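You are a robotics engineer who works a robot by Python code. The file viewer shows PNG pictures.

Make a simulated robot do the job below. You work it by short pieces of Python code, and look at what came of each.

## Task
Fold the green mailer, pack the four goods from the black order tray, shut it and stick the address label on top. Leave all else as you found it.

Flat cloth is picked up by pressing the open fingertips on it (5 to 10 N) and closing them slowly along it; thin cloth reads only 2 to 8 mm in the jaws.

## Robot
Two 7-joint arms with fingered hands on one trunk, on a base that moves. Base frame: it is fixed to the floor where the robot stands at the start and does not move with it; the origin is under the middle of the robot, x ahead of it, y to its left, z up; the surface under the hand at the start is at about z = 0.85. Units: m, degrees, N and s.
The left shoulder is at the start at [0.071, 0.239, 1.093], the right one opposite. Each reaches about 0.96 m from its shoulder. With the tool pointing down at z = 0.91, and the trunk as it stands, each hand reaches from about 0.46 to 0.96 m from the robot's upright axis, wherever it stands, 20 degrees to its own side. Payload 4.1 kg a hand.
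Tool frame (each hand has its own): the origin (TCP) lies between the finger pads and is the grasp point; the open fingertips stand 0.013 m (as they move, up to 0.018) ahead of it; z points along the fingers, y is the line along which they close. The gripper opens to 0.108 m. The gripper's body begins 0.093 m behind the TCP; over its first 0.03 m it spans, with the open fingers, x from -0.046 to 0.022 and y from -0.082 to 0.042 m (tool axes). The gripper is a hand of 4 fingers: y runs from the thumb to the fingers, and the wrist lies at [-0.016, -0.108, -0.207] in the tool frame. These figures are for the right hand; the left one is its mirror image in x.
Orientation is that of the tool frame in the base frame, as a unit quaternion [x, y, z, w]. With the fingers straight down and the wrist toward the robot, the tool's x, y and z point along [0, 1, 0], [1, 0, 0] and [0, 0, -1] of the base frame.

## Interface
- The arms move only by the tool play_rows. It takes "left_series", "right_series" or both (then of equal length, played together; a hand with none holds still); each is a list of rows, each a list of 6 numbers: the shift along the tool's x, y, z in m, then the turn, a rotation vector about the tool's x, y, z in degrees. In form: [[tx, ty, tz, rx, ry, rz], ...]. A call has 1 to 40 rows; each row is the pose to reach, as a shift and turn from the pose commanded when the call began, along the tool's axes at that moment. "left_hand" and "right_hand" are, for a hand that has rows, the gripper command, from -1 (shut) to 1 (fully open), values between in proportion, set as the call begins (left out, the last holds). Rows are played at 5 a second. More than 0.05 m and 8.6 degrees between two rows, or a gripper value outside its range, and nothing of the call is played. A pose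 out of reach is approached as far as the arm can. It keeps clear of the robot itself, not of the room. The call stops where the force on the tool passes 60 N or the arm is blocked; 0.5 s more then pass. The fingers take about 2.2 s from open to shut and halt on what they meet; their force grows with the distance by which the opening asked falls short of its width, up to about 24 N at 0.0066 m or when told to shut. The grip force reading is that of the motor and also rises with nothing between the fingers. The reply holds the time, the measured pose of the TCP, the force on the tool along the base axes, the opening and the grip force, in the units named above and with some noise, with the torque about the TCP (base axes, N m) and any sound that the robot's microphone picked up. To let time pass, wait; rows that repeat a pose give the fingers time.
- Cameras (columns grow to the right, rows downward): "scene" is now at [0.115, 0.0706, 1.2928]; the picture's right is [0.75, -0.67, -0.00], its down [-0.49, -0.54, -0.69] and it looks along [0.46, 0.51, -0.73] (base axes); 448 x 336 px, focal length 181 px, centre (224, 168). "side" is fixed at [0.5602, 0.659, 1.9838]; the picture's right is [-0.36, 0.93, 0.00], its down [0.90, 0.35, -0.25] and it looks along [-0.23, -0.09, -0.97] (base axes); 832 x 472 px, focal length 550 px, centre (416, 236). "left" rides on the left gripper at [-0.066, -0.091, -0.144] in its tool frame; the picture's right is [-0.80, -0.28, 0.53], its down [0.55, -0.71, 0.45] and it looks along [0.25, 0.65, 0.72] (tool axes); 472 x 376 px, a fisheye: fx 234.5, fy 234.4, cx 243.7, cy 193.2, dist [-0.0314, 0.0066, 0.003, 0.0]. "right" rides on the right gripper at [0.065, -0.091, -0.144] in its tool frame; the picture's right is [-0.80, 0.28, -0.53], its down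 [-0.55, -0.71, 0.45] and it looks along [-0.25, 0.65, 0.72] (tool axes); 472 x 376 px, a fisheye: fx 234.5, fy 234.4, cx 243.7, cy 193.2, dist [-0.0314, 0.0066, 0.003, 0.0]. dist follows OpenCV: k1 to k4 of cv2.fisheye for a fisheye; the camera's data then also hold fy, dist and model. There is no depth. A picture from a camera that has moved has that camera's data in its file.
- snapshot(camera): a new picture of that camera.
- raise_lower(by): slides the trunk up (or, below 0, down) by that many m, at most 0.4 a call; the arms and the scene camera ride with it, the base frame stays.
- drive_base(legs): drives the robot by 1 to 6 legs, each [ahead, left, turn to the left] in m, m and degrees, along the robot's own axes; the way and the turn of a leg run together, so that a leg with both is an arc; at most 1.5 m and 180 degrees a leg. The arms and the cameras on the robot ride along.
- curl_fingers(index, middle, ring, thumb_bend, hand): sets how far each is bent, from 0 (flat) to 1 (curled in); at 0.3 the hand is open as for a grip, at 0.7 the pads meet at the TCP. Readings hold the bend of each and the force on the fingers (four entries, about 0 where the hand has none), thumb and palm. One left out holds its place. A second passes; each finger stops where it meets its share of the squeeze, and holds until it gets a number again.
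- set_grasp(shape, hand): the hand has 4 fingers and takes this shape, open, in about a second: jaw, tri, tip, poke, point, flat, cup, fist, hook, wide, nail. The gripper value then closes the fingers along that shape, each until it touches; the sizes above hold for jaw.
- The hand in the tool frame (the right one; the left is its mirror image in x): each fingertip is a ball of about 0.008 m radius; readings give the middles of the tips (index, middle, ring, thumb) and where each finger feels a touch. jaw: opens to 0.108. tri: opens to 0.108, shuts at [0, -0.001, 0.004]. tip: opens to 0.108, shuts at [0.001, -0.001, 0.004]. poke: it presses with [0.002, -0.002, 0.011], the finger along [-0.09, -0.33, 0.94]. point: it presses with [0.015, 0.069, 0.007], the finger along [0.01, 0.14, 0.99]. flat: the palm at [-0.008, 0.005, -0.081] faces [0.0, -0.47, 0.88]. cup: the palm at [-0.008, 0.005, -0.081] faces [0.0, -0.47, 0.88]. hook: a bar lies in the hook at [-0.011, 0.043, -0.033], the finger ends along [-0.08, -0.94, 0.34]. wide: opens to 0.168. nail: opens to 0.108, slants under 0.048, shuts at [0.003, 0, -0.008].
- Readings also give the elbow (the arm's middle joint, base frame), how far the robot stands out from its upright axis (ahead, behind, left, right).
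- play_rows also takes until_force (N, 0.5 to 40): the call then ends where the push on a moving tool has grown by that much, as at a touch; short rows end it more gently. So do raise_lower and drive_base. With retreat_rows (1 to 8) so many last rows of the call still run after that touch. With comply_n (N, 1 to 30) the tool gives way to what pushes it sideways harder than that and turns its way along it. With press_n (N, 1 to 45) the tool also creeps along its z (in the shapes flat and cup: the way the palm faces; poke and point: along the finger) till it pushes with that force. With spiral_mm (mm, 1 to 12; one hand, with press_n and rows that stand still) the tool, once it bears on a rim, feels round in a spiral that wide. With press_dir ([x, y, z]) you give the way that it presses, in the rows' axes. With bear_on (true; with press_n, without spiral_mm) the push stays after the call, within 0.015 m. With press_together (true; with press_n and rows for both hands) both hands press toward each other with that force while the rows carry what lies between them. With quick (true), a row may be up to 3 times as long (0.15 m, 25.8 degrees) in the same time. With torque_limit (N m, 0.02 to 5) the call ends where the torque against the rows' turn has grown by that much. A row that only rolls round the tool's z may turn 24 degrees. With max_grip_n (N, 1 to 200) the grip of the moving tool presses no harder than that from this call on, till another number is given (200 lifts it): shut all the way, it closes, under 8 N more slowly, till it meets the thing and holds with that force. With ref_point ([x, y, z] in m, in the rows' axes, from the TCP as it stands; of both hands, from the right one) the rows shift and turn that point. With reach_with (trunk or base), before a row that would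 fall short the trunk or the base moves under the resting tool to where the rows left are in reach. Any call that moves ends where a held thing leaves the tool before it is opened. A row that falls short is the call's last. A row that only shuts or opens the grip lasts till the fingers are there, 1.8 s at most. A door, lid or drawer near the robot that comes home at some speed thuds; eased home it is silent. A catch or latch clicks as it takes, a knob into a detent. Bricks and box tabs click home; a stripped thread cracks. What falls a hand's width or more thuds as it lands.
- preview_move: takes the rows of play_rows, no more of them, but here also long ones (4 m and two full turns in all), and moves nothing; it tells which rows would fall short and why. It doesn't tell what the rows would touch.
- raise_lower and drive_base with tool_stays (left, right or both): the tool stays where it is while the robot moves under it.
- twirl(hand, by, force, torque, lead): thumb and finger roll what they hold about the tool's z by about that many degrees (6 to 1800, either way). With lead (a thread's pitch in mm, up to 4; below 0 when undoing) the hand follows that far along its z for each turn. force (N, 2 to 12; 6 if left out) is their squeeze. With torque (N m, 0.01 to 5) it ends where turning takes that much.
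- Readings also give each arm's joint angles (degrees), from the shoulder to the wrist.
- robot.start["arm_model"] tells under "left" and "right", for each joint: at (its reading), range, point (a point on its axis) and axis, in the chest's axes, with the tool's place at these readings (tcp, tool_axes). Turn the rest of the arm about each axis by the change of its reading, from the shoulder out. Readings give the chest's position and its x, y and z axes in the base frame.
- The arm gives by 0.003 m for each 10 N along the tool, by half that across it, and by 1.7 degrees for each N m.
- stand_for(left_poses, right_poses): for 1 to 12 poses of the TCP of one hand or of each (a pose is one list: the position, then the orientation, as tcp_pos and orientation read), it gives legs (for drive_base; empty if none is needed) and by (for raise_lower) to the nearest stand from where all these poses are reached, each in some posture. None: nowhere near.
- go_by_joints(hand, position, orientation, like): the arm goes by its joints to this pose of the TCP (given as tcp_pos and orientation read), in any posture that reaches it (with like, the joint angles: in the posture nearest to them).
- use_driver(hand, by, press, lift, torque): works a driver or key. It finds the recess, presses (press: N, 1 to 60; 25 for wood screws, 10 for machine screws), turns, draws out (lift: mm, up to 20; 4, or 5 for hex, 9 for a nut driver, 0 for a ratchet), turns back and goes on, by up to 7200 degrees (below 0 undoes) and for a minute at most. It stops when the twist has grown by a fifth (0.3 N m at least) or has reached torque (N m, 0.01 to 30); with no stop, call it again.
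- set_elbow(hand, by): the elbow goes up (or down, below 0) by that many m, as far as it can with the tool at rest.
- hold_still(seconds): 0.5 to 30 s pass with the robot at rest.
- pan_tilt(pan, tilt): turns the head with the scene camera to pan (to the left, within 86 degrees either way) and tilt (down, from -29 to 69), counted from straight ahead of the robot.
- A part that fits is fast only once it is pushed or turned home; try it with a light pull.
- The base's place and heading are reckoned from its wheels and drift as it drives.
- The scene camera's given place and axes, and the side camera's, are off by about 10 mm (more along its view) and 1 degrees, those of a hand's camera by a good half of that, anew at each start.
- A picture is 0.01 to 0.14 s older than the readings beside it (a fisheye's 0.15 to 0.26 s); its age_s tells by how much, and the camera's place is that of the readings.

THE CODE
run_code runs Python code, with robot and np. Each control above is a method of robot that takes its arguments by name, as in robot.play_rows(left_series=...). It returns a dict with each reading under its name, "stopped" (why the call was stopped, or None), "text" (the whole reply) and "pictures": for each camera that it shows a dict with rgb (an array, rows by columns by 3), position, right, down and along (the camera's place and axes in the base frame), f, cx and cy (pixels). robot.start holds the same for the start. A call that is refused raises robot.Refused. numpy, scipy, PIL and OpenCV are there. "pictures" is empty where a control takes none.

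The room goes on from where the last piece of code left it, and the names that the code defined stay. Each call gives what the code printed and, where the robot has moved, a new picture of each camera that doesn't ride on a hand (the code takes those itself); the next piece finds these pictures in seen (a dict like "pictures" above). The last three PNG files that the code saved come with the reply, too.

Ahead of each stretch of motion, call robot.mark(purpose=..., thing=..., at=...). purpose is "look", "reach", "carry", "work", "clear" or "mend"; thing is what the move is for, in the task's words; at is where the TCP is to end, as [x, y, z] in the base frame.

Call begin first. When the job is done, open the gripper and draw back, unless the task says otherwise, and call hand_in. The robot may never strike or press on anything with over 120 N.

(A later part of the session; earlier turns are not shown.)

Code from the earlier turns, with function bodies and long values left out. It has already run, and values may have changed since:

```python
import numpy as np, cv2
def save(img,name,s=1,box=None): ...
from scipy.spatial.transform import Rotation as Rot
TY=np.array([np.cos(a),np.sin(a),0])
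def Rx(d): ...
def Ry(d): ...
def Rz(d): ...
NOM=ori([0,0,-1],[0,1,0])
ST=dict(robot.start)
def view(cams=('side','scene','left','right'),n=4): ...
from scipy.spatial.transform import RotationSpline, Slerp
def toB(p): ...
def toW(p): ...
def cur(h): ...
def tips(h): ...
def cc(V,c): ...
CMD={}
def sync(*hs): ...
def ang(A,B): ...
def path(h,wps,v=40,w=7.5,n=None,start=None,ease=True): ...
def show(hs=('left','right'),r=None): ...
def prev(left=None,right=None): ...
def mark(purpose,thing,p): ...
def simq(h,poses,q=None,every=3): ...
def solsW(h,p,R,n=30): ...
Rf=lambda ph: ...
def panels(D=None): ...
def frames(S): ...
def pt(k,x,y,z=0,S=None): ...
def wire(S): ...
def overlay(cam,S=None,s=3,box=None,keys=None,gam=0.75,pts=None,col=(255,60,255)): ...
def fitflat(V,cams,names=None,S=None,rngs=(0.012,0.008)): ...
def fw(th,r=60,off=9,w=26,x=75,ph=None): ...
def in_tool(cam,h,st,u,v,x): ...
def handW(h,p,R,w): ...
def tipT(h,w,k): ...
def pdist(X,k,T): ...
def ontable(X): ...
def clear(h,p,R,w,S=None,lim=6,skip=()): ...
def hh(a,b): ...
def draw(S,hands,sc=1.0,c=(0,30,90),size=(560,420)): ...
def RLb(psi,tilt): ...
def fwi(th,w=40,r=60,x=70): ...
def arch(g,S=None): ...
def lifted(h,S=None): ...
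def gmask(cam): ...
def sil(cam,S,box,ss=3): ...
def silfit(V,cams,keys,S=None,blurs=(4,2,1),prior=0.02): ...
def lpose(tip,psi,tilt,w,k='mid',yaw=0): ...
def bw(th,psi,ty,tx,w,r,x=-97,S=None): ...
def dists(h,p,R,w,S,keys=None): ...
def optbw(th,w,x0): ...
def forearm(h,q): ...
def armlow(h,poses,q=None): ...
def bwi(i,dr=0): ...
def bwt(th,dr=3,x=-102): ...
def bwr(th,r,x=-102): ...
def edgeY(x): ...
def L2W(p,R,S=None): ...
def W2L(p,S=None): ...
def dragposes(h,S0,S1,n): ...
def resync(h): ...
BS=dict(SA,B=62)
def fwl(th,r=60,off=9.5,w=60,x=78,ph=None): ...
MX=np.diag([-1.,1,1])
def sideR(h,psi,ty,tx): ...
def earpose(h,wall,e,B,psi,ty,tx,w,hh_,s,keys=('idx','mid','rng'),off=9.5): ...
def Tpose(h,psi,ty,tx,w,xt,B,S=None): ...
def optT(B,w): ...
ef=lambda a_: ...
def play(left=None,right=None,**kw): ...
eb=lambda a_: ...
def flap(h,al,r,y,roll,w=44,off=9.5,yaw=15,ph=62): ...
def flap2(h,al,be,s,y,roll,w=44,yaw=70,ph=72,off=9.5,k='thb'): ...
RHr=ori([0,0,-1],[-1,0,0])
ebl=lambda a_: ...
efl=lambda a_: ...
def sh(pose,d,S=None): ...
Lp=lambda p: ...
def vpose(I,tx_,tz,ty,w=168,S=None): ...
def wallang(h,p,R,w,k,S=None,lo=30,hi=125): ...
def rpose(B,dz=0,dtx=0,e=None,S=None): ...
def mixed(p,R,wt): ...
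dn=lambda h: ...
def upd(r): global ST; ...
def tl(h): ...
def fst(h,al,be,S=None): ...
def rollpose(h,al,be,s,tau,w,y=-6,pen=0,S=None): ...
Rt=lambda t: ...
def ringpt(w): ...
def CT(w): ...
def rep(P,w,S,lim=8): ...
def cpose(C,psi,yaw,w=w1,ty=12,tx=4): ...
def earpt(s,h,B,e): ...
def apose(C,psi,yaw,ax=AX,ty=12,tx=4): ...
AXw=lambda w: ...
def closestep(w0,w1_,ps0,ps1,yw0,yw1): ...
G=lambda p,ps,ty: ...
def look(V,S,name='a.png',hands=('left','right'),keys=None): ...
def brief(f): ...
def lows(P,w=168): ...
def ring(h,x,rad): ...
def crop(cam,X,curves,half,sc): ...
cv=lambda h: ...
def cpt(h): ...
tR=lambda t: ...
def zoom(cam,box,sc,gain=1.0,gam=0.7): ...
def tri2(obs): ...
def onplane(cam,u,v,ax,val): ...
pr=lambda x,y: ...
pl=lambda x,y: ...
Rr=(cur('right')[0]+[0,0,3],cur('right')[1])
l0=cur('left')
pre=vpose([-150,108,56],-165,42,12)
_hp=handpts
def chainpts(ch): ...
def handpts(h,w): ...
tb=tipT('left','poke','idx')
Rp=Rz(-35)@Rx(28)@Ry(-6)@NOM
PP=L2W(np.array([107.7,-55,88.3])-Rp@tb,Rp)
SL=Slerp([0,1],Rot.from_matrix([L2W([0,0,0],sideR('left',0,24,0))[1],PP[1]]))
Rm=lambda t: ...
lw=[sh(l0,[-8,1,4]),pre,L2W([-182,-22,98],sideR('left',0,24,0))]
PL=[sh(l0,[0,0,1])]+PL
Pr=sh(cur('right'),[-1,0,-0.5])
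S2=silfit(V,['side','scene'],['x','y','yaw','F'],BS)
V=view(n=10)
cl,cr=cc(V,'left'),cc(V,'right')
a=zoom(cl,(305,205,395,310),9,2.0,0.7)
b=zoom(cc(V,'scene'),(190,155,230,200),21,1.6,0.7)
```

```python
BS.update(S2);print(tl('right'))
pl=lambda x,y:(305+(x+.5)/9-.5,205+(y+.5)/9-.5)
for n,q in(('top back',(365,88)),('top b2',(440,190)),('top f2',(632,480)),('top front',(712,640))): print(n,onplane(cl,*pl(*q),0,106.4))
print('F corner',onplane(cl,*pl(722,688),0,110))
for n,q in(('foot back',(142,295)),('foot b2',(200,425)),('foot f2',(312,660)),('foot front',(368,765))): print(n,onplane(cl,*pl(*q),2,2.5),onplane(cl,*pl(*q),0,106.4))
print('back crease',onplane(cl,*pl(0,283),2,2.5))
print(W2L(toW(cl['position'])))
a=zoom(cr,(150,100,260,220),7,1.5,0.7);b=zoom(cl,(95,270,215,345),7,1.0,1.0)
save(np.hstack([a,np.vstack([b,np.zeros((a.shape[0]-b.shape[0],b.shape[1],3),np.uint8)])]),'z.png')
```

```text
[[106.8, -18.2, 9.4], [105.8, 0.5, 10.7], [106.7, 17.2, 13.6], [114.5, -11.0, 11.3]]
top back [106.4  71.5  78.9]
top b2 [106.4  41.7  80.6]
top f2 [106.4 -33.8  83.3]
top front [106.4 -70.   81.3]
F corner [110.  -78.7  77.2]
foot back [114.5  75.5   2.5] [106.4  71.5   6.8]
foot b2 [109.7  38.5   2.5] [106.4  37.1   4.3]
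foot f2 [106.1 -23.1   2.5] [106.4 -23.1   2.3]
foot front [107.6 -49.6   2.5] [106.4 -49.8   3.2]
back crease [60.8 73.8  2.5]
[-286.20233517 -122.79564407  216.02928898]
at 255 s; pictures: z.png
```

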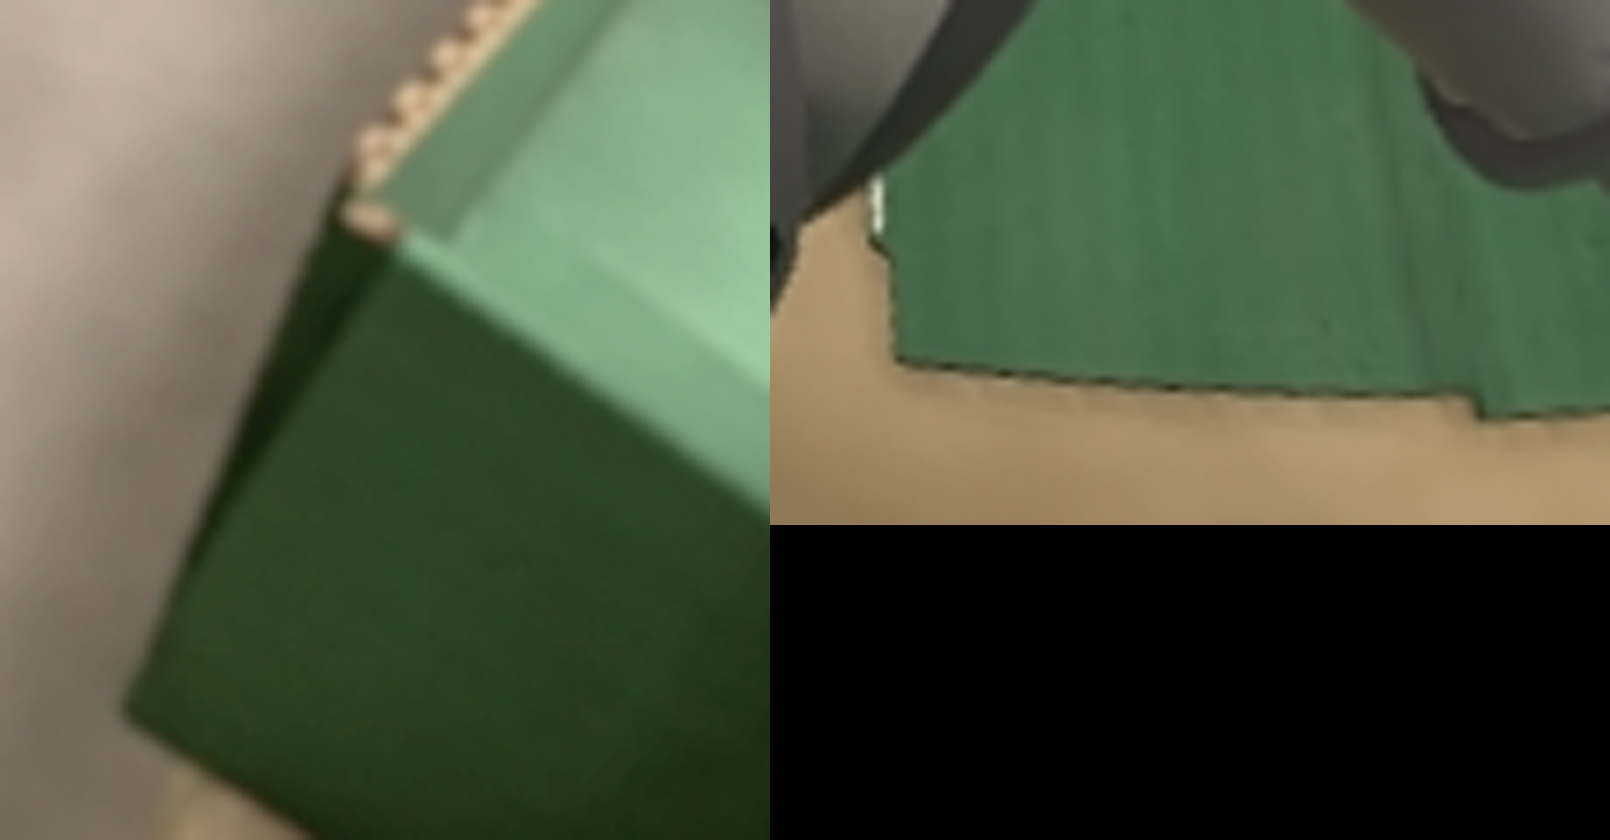

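```python
mark('reach','green mailer',L2W([108,-58,100],np.eye(3))[0])
r=upd(robot.set_grasp(shape='poke',hand='left'));sync('left');print(ST['left_fingertips'])
tb=np.array(ST['left_fingertips'][0])*1000
Rp=Rz(-28)@Rx(29)@Ry(-2)@NOM;PP=L2W(np.array([108.5,-59,87.5])-Rp@tb,Rp)
Rr=cur('right');print(hh((*PP,'poke'),(*Rr,10)))
l0=CMD['left'];SL=Slerp([0,1],Rot.from_matrix([l0[1],PP[1]]));Rm=lambda t:SL(t).as_matrix()
lw=[(Lp([-130,-35,130]),Rm(.28)),(Lp([0,-55,140]),Rm(.72)),sh(PP,[-10,-8,28]),sh(PP,[0,0,7])]
PL=path('left',lw,v=36,w=7.8);print(len(PL))
for i,P in enumerate(PL): print(i,W2L(P[0]).round(),clear('left',*P,'poke',BS,10),hh((*P,'poke'),(*Rr,10)))
simq('left',PL+[PP])
```

```text
[[-0.0018, 0.0066, 0.0043], [0.01, -0.0031, -0.0457], [0.0263, -0.0084, -0.0536], [-0.007, 0.0004, -0.0414]]
mid0-palm00 10
12
0 [-168.  -25.  105.] [] idxT-mid0 224
1 [-152.  -30.  120.] [] idxT-mid0 211
2 [-132.  -35.  130.] [] idxT-mid0 194
3 [-107.  -39.  134.] [] idxT-mid0 172
4 [-76. -44. 137.] [] idxT-mid0 144
5 [-43. -48. 139.] [] idxT-idx0 116
6 [ -9. -53. 140.] [] idxT-idx0 87
7 [ 23. -60. 138.] [] idxT-idx0 62
8 [ 55. -67. 132.] [] idxT-palm00 43
9 [ 86. -73. 121.] [] idxT-palm00 33
10 [100. -69. 104.] [] mid0-palm00 22
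11 [103. -65.  95.] ['eFr:idxT 8', 'or:idxT 5', 'sr:idxT 5', 'ir:idxT 5'] mid0-palm00 13
0 [10, 21, 26, 110, 80, -85, 23] elbow [-380. -470.   51.] 
3 [8, 19, 17, 127, 66, -82, 19] elbow [-363. -481.   42.] 
6 [6, 13, -2, 140, 40, -80, 14] elbow [-313. -488.   25.] 
9 [10, 27, -39, 141, 4, -66, 30] elbow [-382. -474.   51.] 
12 [8, 24, -42, 135, -1, -61, 28] elbow [-366. -486.   42.]
at 257 s; pictures: scene, side
```

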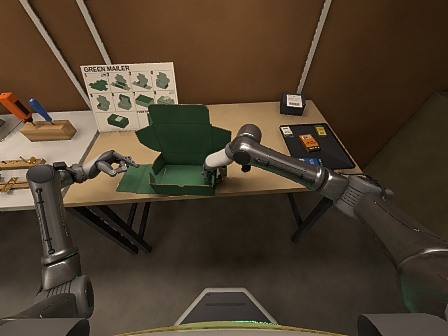

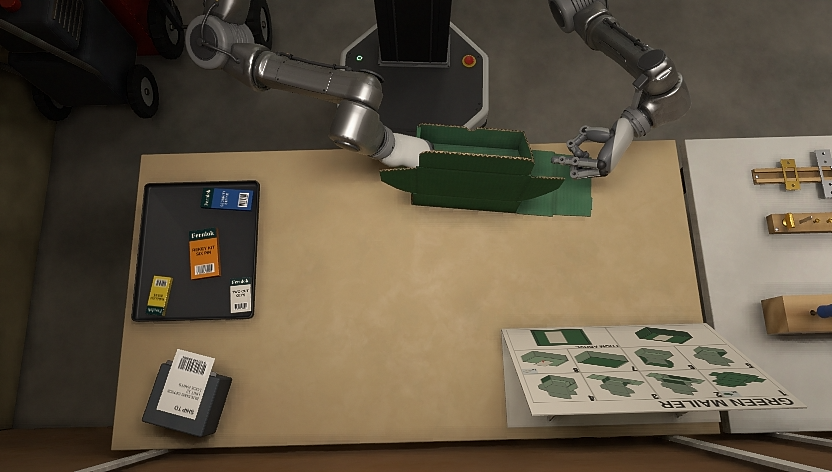

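```python
PP=L2W(np.array([108.5,-56.5,87.5])-Rp@tb,Rp)
lw=[(Lp([-130,-35,130]),Rm(.28)),(Lp([0,-52,140]),Rm(.72)),sh(PP,[-10,-8,28]),sh(PP,[0,0,5])]
PL=path('left',lw,v=36,w=7.8)
mark('reach','green mailer',PP[0])
r=play(left=PL);print([W2L(t).round(1) for t in tips('left')])
V=view(('left','right'),n=4);cl,cr=cc(V,'left'),cc(V,'right')
save(np.hstack([overlay(cl,BS,1.9),overlay(cr,BS,1.9)]),'z.png')
```

```text
| time: 259.8
  | right_touch: [[0.0087, 0.0098, 0.0037], [-0.0099, 0.0094, 0.002], [-0.0275, 0.0088, 0.0001], [0.0016, 0.0, 0.0009]]
  | left joints allow a turn about the tool's z of: [310.0, -30.0]
left p [ -44.4 -119.4   93.2] dcmd [ 2.4 -0.6  0.2] 0.5 F [ 0.2 -0.4  0. ] w 0.0 ff [0.0, 0.0, 0.0, 0.1, 0.0, 0.0] q [4, 13, -35, 136, 3, -67, 14]
   tips [[-40.9, -118.9, 90.9], [-68.0, -138.1, 136.0], [-86.5, -133.6, 140.7], [-52.2, -142.6, 130.5]]
[array([109. , -62.4,  90.9]), array([ 82.5, -82.4, 136. ]), array([ 63.9, -78.6, 140.7]), array([ 98.4, -86.5, 130.5])]
at 260 s; pictures: scene, side, z.png
```

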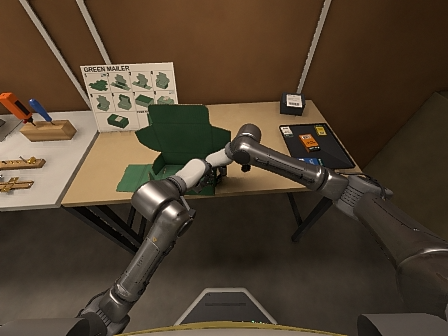

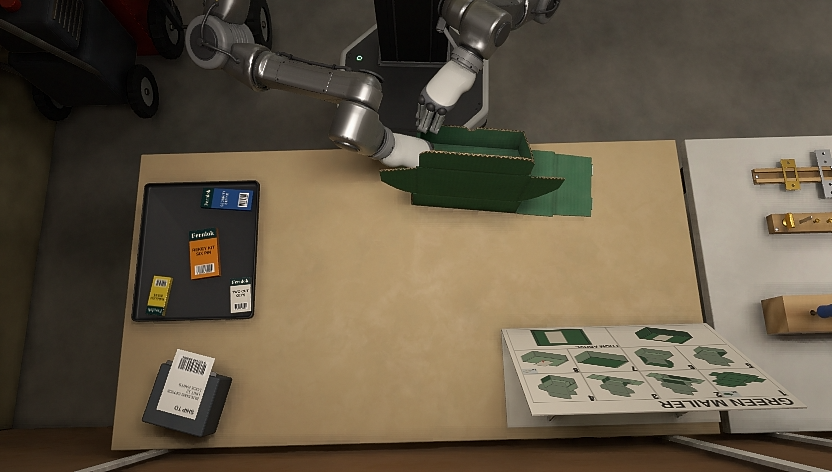

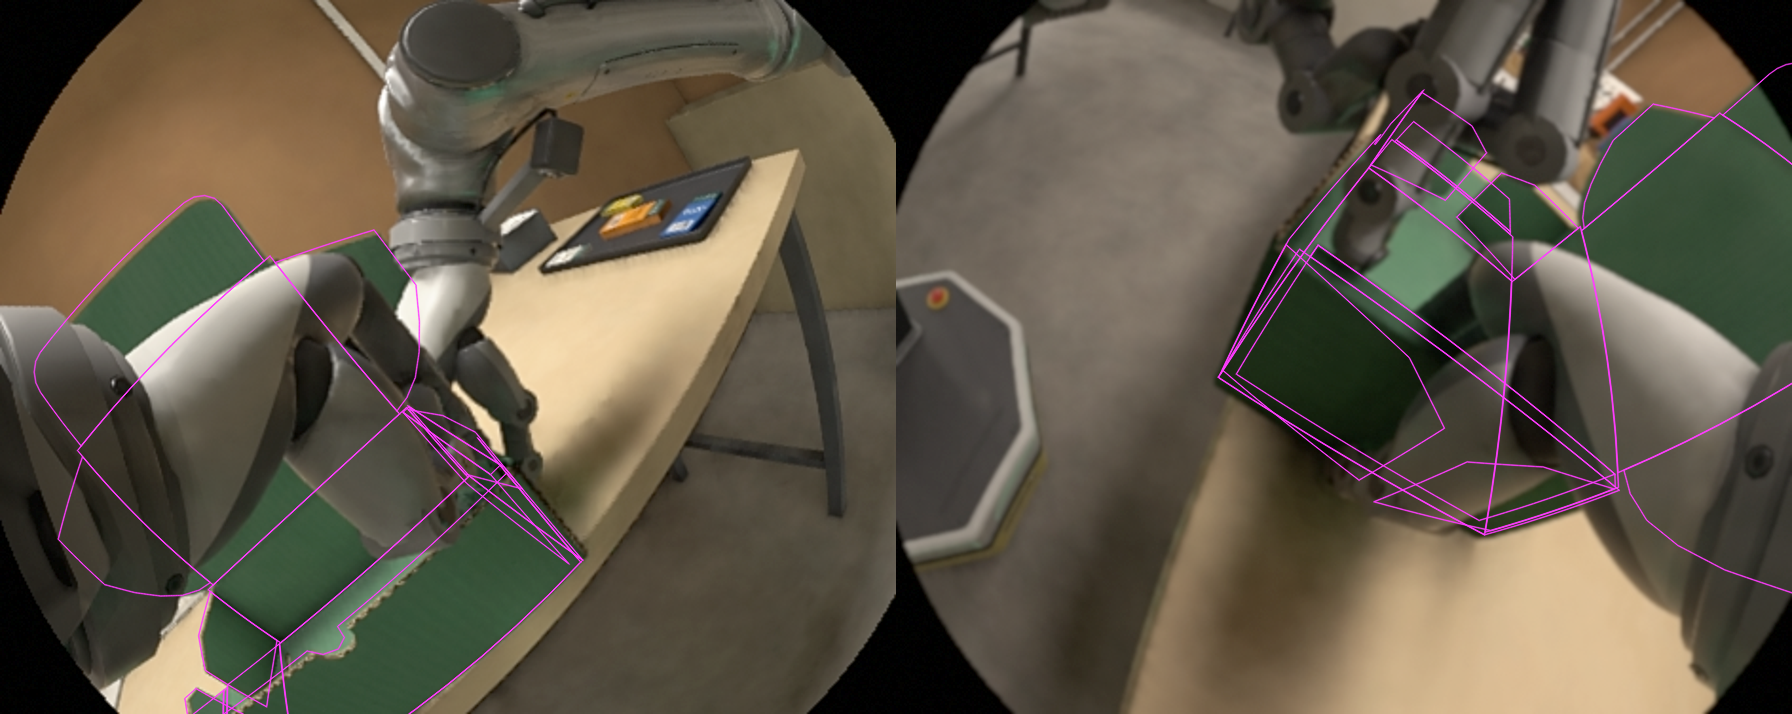

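```python
CMD['left']=cur('left');P=sh(CMD['left'],[-0.5,4,-3]);Q=sh(P,[0,0,-4])
mark('work','green mailer',P[0])
r=play(left=[P,sh(P,[0,0,-2]),Q]+[Q]*5,press_n=25,press_dir=dn('left'))
show(('right',));print(tl('left'),[W2L(t).round(1) for t in tips('left')],tl('right'))
V=view(('left','right'),n=4);cl,cr=cc(V,'left'),cc(V,'right')
save(np.hstack([zoom(cl,(190,180,330,320),6,1.5),zoom(cr,(160,60,300,200),6,1.5)]),'z.png')
```

```text
| time: 261.9
  | left_touch: [[-0.0004, 0.002, 0.0087], -, -, -]
  | right_touch: [[0.0091, 0.0113, 0.0057], [-0.0114, 0.0095, 0.0031], [-0.0279, 0.0097, -0.0002], [0.0024, 0.0001, 0.0007]]
  | left joints allow a turn about the tool's z of: [310.0, -30.0]
  | heard: click, click
left p [ -45.  -116.4   87.3] dcmd [-0.8 -2.1  6.7] 0.0 F [ 0.9 -4.4 24.8] w 0.0 ff [25.1, 0.0, 0.0, 0.1, 0.0, 0.1] q [3, 13, -34, 135, 3, -64, 13]
   tips [[-41.6, -115.1, 84.5], [-69.0, -135.8, 129.6], [-87.5, -131.4, 134.2], [-53.2, -140.2, 124.1]]
right p [-32.6 -66.5  12.5] dcmd [0.2 0.1 2.3] 0.5 F [ 2.3  2.4 14.5] w 14.0 ff [23.5, 5.0, 2.8, 0.1, 21.4, 0.0] q [47, 29, -54, 104, 67, -66, -17]
   tips [[-46.6, -74.3, 10.4], [-47.5, -55.6, 9.5], [-47.0, -38.8, 13.0], [-27.5, -68.9, 11.3]]
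[[108.3, -55.0, 80.7], None, None, None] [array([108.2, -58.6,  84.5]), array([ 81.5, -80.2, 129.6]), array([ 62.8, -76.4, 134.2]), array([ 97.4, -84.1, 124.1])] [[104.2, -18.7, 6.9], [106.2, 1.7, 9.4], [106.2, 18.2, 12.7], [115.5, -12.2, 11.8]]
at 262 s; pictures: scene, side, z.png
```

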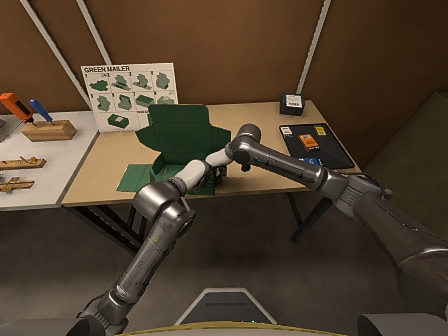

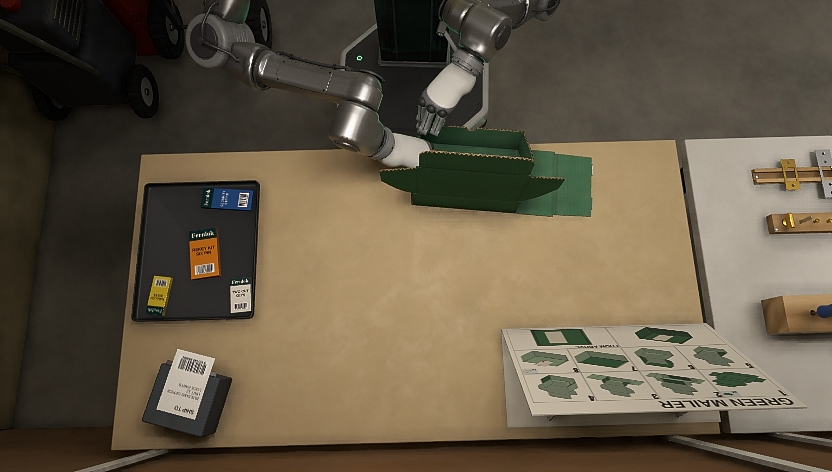

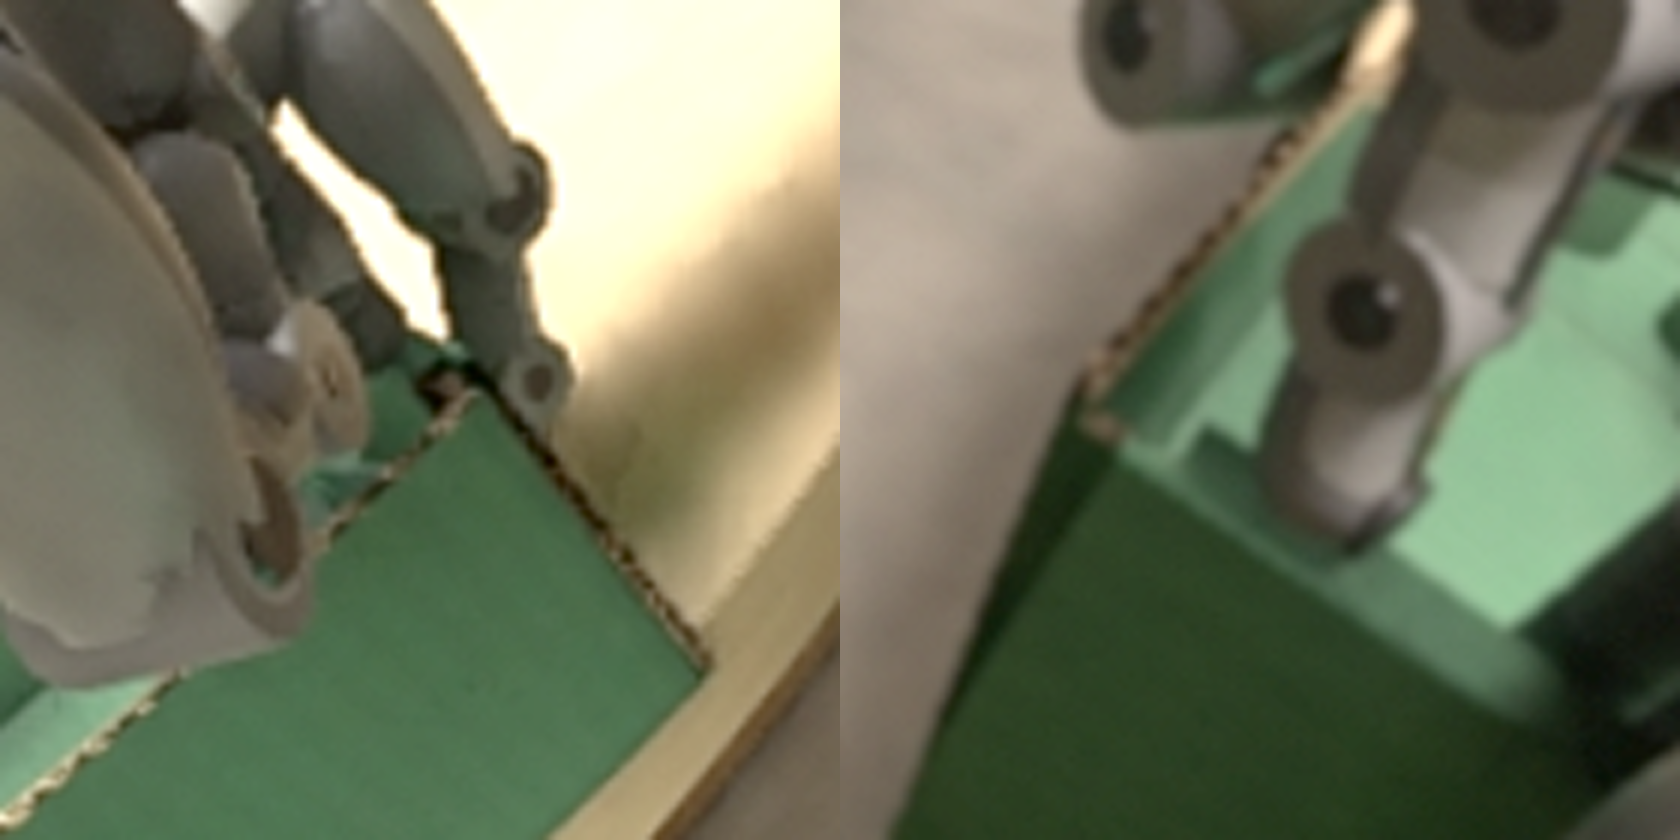

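```python
V=view(('side','scene'));S2=silfit(V,['side','scene'],['x','y','yaw','eFl','eBl'],BS)
BT=dict(BS,x=-55,y=-56,yaw=12)
def over(S,X,Y):
    p=L2W([X,Y,0],np.eye(3),S)[0];return round(float((0.278-toB(p)@TY)*1000),1)
print([over(BT,*a) for a in((-268,-68.5),(-188,-74),(-110,-74),(110,-74))])
for a in[(0,0,62,42,60,-82),(12,4,63,38,60,-82),(26,8,65,31,60,-80),(42,10,66,21,60,-74),(60,10,62,12,60,-66),(78,10,56,4,60,-60)]:
    P=rollpose('left',*a,S=BT);print(a,W2L(P[0],BT).round(),rollpose.last,clear('left',*P,60,fst('left',a[0],a[1],BT),10),armlow('left',[P],np.array([40,40,-40,110,80,-80,20.])))
P=rollpose('left',0,0,62,42,60,-82,S=BT)
print([q.round().astype(int).tolist() for q in solsW('left',*P)][:10])
hk=L2W([-108,-9,19],RHr,BT);hk2=L2W([-50,-9,14],RHr,BT);pin=L2W([-278,22,16],MX@Ry(-4)@RHr@MX,BT)
print(clear('right',*hk,60,BT,10),hh((*pin,60),(*hk,60)))
save(np.vstack([draw(BT,[('left',*P,60),('right',*hk2,60)],0.9,L2W([-170,0,60],np.eye(3),BT)[0],(620,380)),draw(BT,[('left',*pin,60),('right',*hk,60)],0.9,L2W([-170,0,60],np.eye(3),BT)[0],(620,380))]),'d.png')
```

```text
{'x': -148.2, 'y': -52.8, 'yaw': -1.8, 'eFl': 72.5, 'eBl': 82.1}
[35.2, 30.8, 21.3, -5.7]
(0, 0, 62, 42, 60, -82) [-287.  -82.  -78.] ('mid0', 82) ['il:mid0 0', 'table:rng0 8'] [44]
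(12, 4, 63, 38, 60, -82) [-299.  -82.  -31.] ('mid0', 85) ['il:mid0 0'] [101]
(26, 8, 65, 31, 60, -80) [-294.  -80.   29.] ('mid1', 87) ['il:mid1 0'] [179]
(42, 10, 66, 21, 60, -74) [-273.  -74.   81.] ('mid1', 84) ['il:mid1 0'] [250]
(60, 10, 62, 12, 60, -66) [-237.  -66.  119.] ('mid1', 83) ['il:mid1 0'] [295]
(78, 10, 56, 4, 60, -60) [-192.  -60.  140.] ('mid1', 80) ['il:mid1 0'] [297]
[[22, 68, -78, 79, 5, 63, 32], [21, 68, -75, 79, 3, 63, 33], [20, 68, -74, 78, 2, 63, 34], [19, 67, -72, 78, 1, 63, 35], [18, 67, -70, 78, 0, 63, 36], [18, 67, -70, 78, -1, 63, 36], [12, 64, -59, 75, -9, 65, 42], [12, 63, -58, 75, -10, 65, 43], [12, 63, -58, 75, -10, 65, 43], [9, 61, -51, 74, -17, 66, 47]]
['base:thbT 7', 'eFl:idx0 6', 'eBl:midT 10', 'ol:idxT 5', 'table:idxT 7'] mid0-mid0 42
at 262 s; pictures: d.png
```

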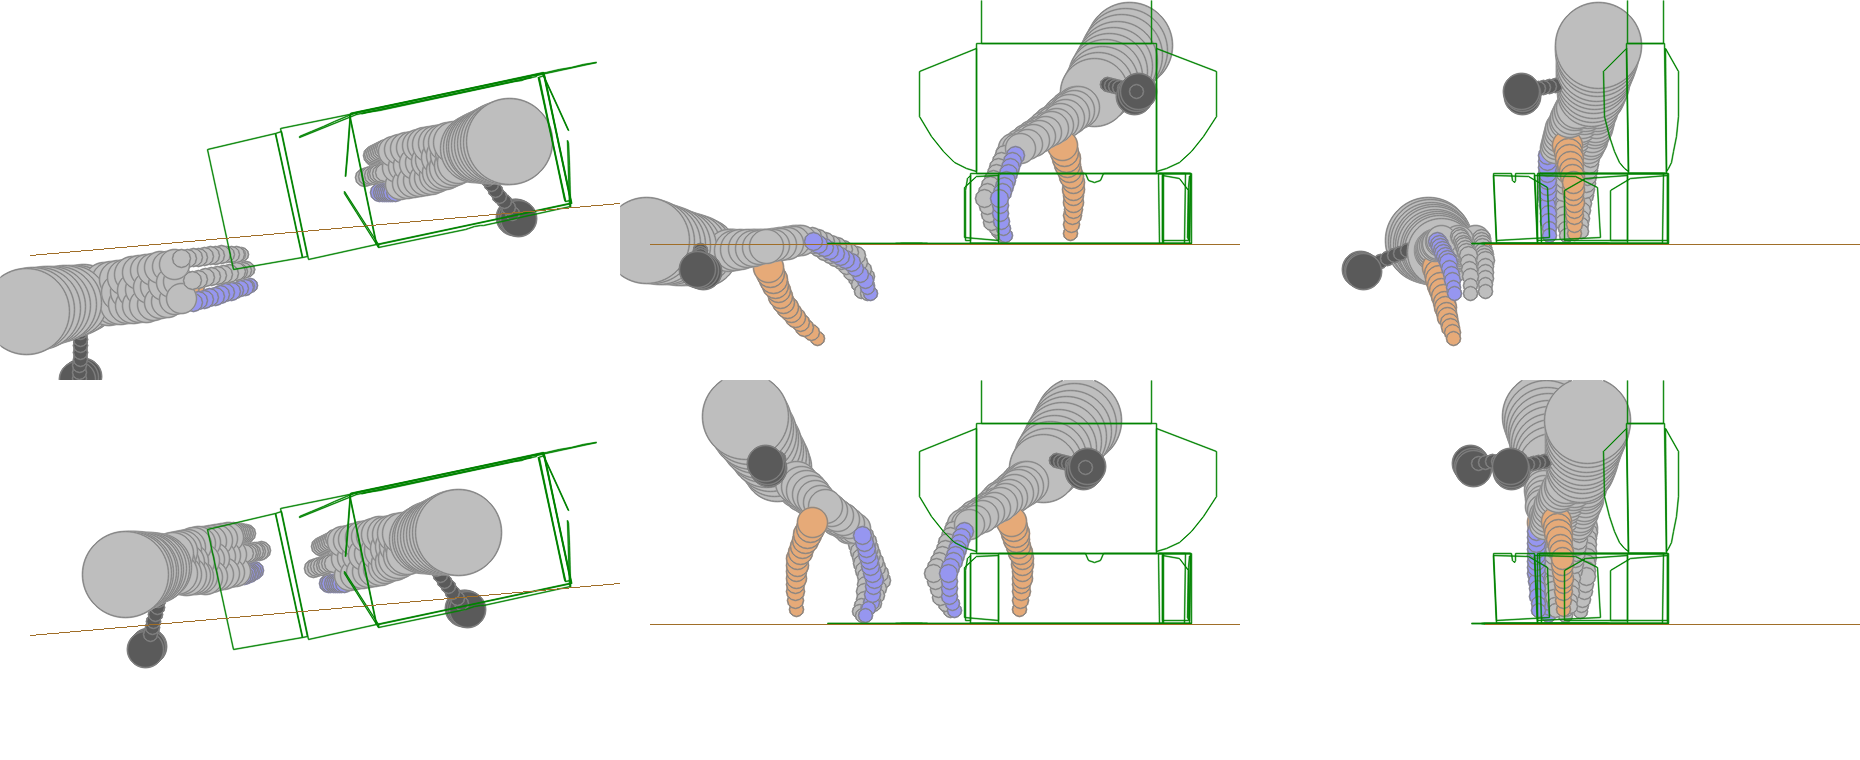

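```python
BS.update(x=-147,y=-52.8,yaw=-1.8,eFl=72,eBl=80,eFr=90,eBr=90,F=86,B=90)
BT=dict(BS,x=-55,y=-62,yaw=12)
pr_,Rr_=cur('right');ploc=W2L(pr_);Rloc=Rz(BS['yaw']).T@Rr_
tgt=L2W(ploc+[0,0,1.5],Rloc,BT)
PR=[(pr_+[0,0,0.5],Rr_),(pr_+[0,0,1.5],Rr_)]+path('right',[tgt],n=12,start=(pr_+[0,0,1.5],Rr_))
pin=L2W([-278,20,15],MX@Ry(-4)@RHr@MX,BT);l0=CMD['left']
SL=Slerp([0,1],Rot.from_matrix([l0[1],pin[1]]));Rm=lambda t:SL(t).as_matrix()
lw=[sh(cur('left'),[-6,-4,24]),(Lp([20,-55,145]),Rm(.2)),(Lp([-90,-35,135]),Rm(.6)),sh(pin,[0,0,45],BT)]
PL=path('left',lw,v=34,w=7.5);print(len(PL),len(PR),ang(l0[1],pin[1]))
def boxof(P):
    yaw=np.degrees(np.arctan2((P[1]@Rloc.T)[1,0],(P[1]@Rloc.T)[0,0]));c=P[0]-Rz(yaw)@ploc;return dict(BS,x=c[0],y=c[1],yaw=yaw)
for i,P in enumerate(PL):
    Q=PR[min(i,len(PR)-1)];print(i,P[0].round(),clear('left',*P,'poke',boxof(Q),14),hh((*P,'poke'),(*Q,10)))
q=simq('left',PL+[pin]);simq('right',PR,every=6)
UP=[rollpose('left',*a,S=BT) for a in[(0,0,58,36,60,-77),(14,4,60,33,60,-77),(28,8,62,27,60,-75),(44,10,64,19,60,-72),(60,10,61,11,60,-68),(76,10,56,4,60,-64)]]
simq('left',path('left',[sh(UP[0],[0,-30,-8],BT)]+UP,start=pin),q)
```

```text
12 14 57.87462793832742
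0 [ -47. -118.   98.] ['F:thbT 14', 'eFr:idxT 11', 'or:idxT 9', 'sr:idxT 8', 'ir:idxT 8'] mid0-palm00 13
1 [ -65. -119.  125.] [] idxT-palm00 25
2 [ -95. -114.  139.] [] idxT-palm00 44
3 [-128. -109.  145.] [] idxT-idx0 76
4 [-161. -101.  144.] [] idxT-idx0 111
5 [-193.  -92.  141.] [] mid0-mid0 145
6 [-226.  -86.  137.] [] mid0-mid0 174
7 [-258.  -85.  129.] [] mid0-mid0 205
8 [-286.  -88.  110.] [] mid0-mid0 231
9 [-309.  -93.   87.] [] mid0-mid0 255
10 [-325.  -98.   68.] [] mid0-mid0 273
11 [-331. -100.   60.] [] mid0-mid0 286
0 [4, 13, -34, 136, 3, -65, 14] elbow [-299. -511.   20.] 
3 [13, 30, -20, 142, 33, -74, 11] elbow [-406. -451.   72.] 
6 [19, 48, -11, 130, 70, -73, -10] elbow [-505. -426.  164.] 
9 [22, 56, -13, 116, 86, -81, -35] elbow [-534. -422.  207.] 
12 [19, 54, -18, 110, 83, -81, -45] elbow [-526. -431.  190.] 
0 [47, 28, -54, 104, 67, -66, -17] elbow [ 362. -243.  180.] 
6 [48, 33, -53, 103, 75, -67, -28] elbow [ 387. -244.  194.] 
12 [48, 37, -51, 100, 85, -70, -42] elbow [ 412. -246.  209.] 
13 [48, 37, -50, 100, 86, -71, -42] elbow [ 413. -246.  210.] 
0 [16, 54, -17, 111, 84, -79, -46] elbow [-529. -450.  183.] 
3 [-3, 51, -8, 113, 94, -69, -64] elbow [-524. -559.  149.] 
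6 [-7, 44, -1, 98, 115, -75, -87] elbow [-493. -582.  117.] 
9 [-5, 51, 2, 106, 117, -74, -75] elbow [-527. -566.  154.] 
12 [3, 63, -2, 125, 107, -68, -47] elbow [-570. -525.  224.] 
15 [21, 64, -17, 133, 93, -72, -24] elbow [-563. -438.  251.]
at 262 s; pictures: none, as the robot has not moved
```

```python
mark('carry','green mailer',PR[-1][0])
r=play(left=PL,right=PR)
mark('reach','green mailer',pin[0])
r=upd(robot.set_grasp(shape='jaw',hand='left'));sync('left')
BS.update(boxof(cur('right')))
V=view();S2=silfit(V,['side','scene'],['x','y','yaw','F','eFl','eBl'],BS);look(V,S2)
print([over(S2,*a) for a in((-268,-68.5),(-188,-74),(-110,-74),(110,-74))],BS['x'],BS['y'],BS['yaw'])
```

```text
| time: 266.1
  | right_touch: [[0.0088, 0.0125, 0.0062], [-0.0095, 0.0102, 0.0037], [-0.0272, 0.0096, -0.0005], [0.0026, 0.0011, 0.0015]]
  | left joints allow a turn about the tool's z of: [160.0, -120.0]
  | right joints allow a turn about the tool's z of: [150.0, -150.0]
left p [-334.6 -100.2   56.4] dcmd [-3.5  0.1 -3.6] 0.8 F [ 0.1 -0.   0.2] w 0.0 ff [0.0, 0.1, 0.0, 0.0, 0.0, 0.0] q [21, 55, -14, 114, 85, -86, -40]
   tips [[-334.6, -102.8, 52.8], [-336.7, -90.5, 107.8], [-342.3, -73.2, 115.1], [-333.2, -105.9, 100.6]]
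right p [ 56.8 -50.9  11.4] dcmd [-2.5 -2.9 -2.6] 0.6 F [-3.2 -2.1  7.2] w 14.3 ff [18.0, 5.6, 2.1, 0.0, 17.2, 0.0] q [48, 38, -50, 101, 85, -71, -42]
   tips [[41.9, -62.2, 8.4], [39.8, -43.8, 8.2], [36.7, -26.2, 10.5], [60.6, -51.3, 10.6]]
{'x': -59.8, 'y': -58.4, 'yaw': 8.9, 'F': 87.0, 'eFl': 70.2, 'eBl': 78.0}
[23.1, 23.1, 17.7, 2.6] -57.534999733357076 -64.61338797681604 11.869279149600002
at 267 s; pictures: scene, side, a.png, ha.png
```

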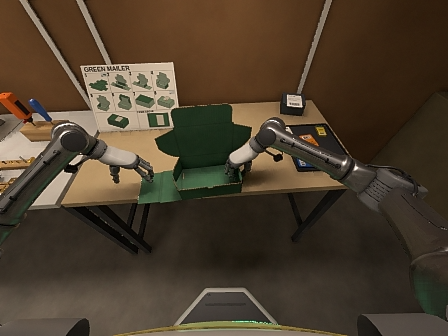

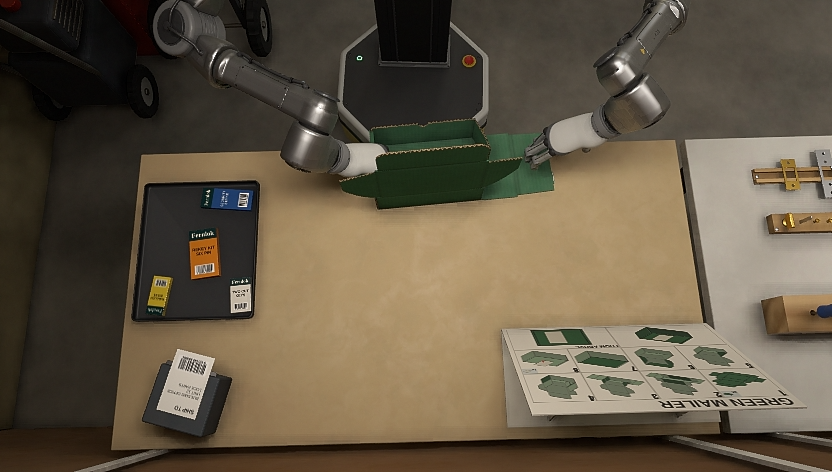

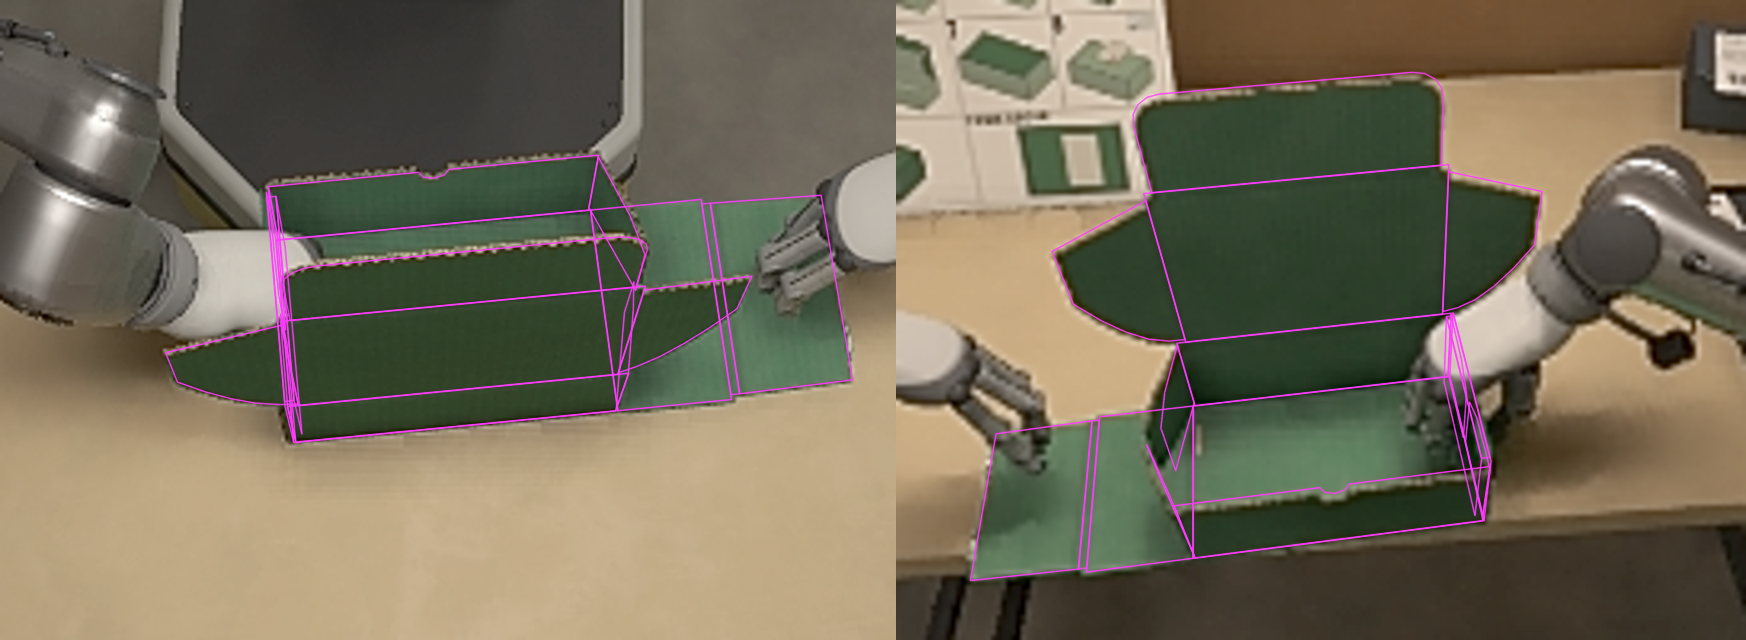

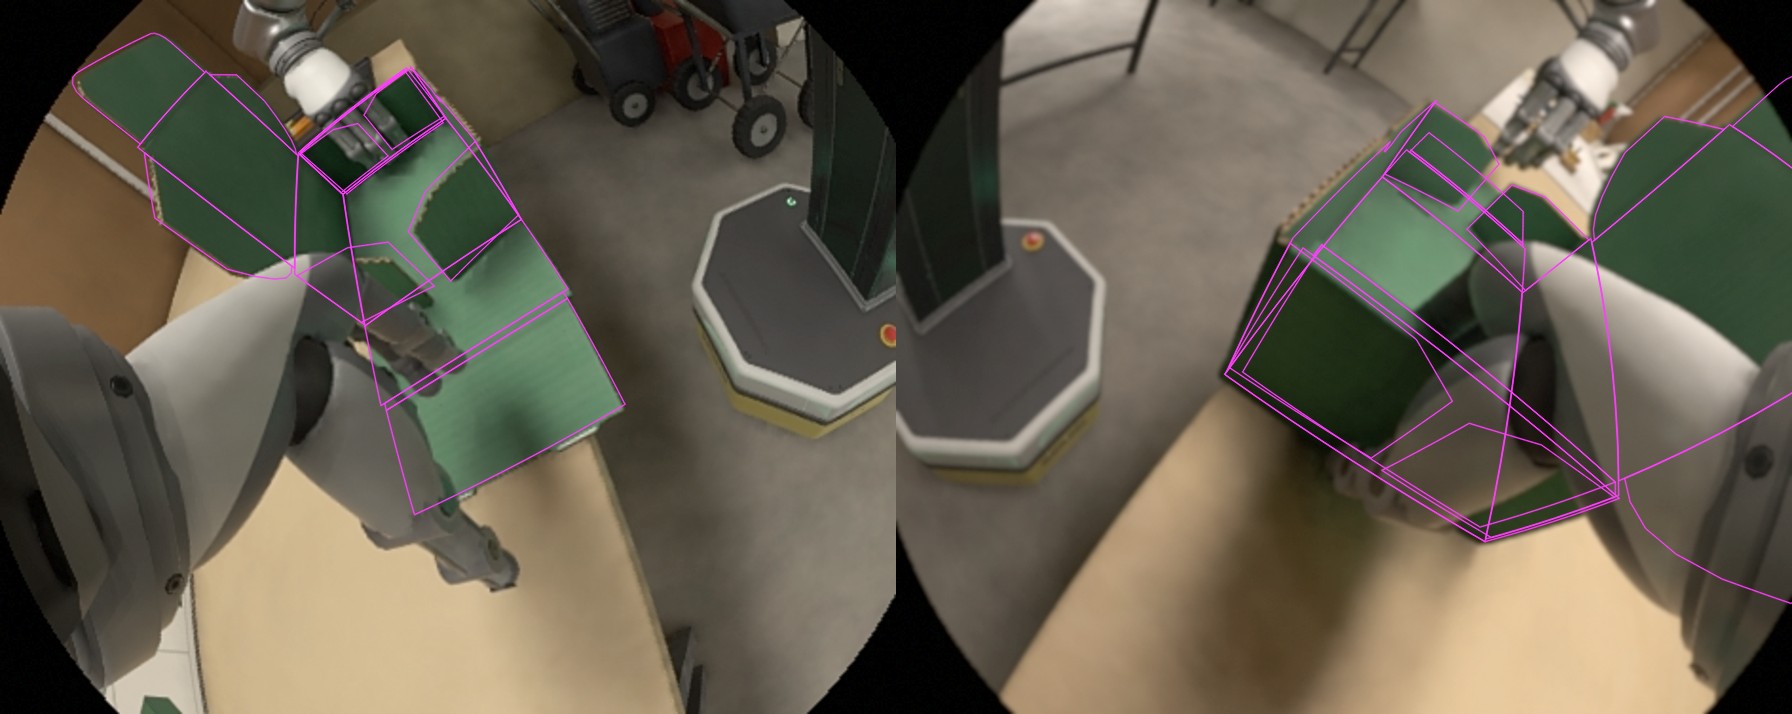

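```python
BS.update(S2);BS['eBl']=72
pr_,Rr_=cur('right');ploc=W2L(pr_);Rloc=Rz(BS['yaw']).T@Rr_
BT=dict(BS,x=BS['x'],y=BS['y']-8,yaw=BS['yaw']+2.6);print([over(BT,*a) for a in((-268,-68.5),(-188,-74),(-110,-74),(110,-74))])
tgt=L2W(ploc+[0,0,1.5],Rloc,BT);CMD['right']=(pr_-[0,0,2],Rr_)
pin=L2W([-278,22,14],MX@Ry(-4)@RHr@MX,BT)
mark('carry','green mailer',tgt[0])
r=play(left=path('left',[sh(pin,[0,0,6],BT)],n=7),right=path('right',[tgt],n=5),lg=60)
mark('work','green mailer',pin[0])
r=play(left=[sh(pin,[0,0,1],BT)]+[sh(pin,[0,0,-1.5],BT)]*4,press_n=9,bear_on=True)
print(tl('left'))
V=view();S2=silfit(V,['side','scene'],['x','y','yaw','F','eFl','eBl'],BT);look(V,S2)
print([over(S2,*a) for a in((-268,-68.5),(-188,-74),(-110,-74),(110,-74))])
```

```text
[42.9, 39.2, 30.3, 5.3]
  | time: 269.7
  | right_touch: [[0.0081, 0.0113, 0.003], [-0.01, 0.0091, 0.0022], [-0.0268, 0.0084, 0.0001], [0.0011, 0.0012, 0.001]]
  | left joints allow a turn about the tool's z of: [160.0, -170.0]
  | right joints allow a turn about the tool's z of: [150.0, -150.0]
left p [-333.7 -100.7   20.9] dcmd [ 2.9 -0.4  0.9] 0.3 F [ 0.1  0.3 -0.3] w 59.7 ff [0.1, 0.1, 0.0, 0.1, 0.1, 0.1] q [19, 53, -16, 111, 83, -83, -45]
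   tips [[-294.3, -100.7, 13.7], [-299.8, -83.3, 14.6], [-302.1, -66.8, 18.1], [-370.8, -104.4, 20.6]]
right p [ 59.9 -51.2  12.5] dcmd [ 3.5  2.4 -0.3] 0.7 F [ 0.5  0.5 -0.9] w 14.5 ff [13.9, 4.5, 1.5, 0.0, 18.1, 0.1] q [48, 38, -51, 101, 86, -72, -44]
   tips [[46.7, -62.6, 8.9], [43.0, -44.9, 10.0], [39.8, -27.1, 12.2], [65.7, -52.5, 12.3]]
  | time: 271.2
  | left_touch: [[-0.0128, 0.0401, 0.0125], [0.0128, 0.0361, 0.0131], -, -]
  | right_touch: [[0.0091, 0.0108, 0.0041], [-0.0096, 0.0091, 0.0021], [-0.0268, 0.0077, 0.0012], [0.0014, 0.0018, 0.0008]]
  | left joints allow a turn about the tool's z of: [160.0, -180.0]
left p [-335.8 -100.1   15.3] dcmd [0.2 0.1 3.2] 0.0 F [ 0.9  0.9 10.7] w 59.9 ff [8.3, 1.1, 0.0, 0.0, 0.0, 0.0] q [18, 53, -16, 110, 83, -82, -46]
   tips [[-296.9, -101.4, 8.4], [-301.7, -82.9, 9.3], [-304.0, -66.4, 13.0], [-373.0, -103.6, 14.7]]
[[-239.4, -9.6, 0.4], [-244.5, 15.8, 0.1], None, None]
{'x': -56.6, 'y': -60.9, 'yaw': 8.9, 'F': 87.3, 'eFl': 69.8, 'eBl': 77.0}
[25.9, 25.8, 20.5, 5.3]
at 271 s; pictures: scene, side, a.png, ha.png
```

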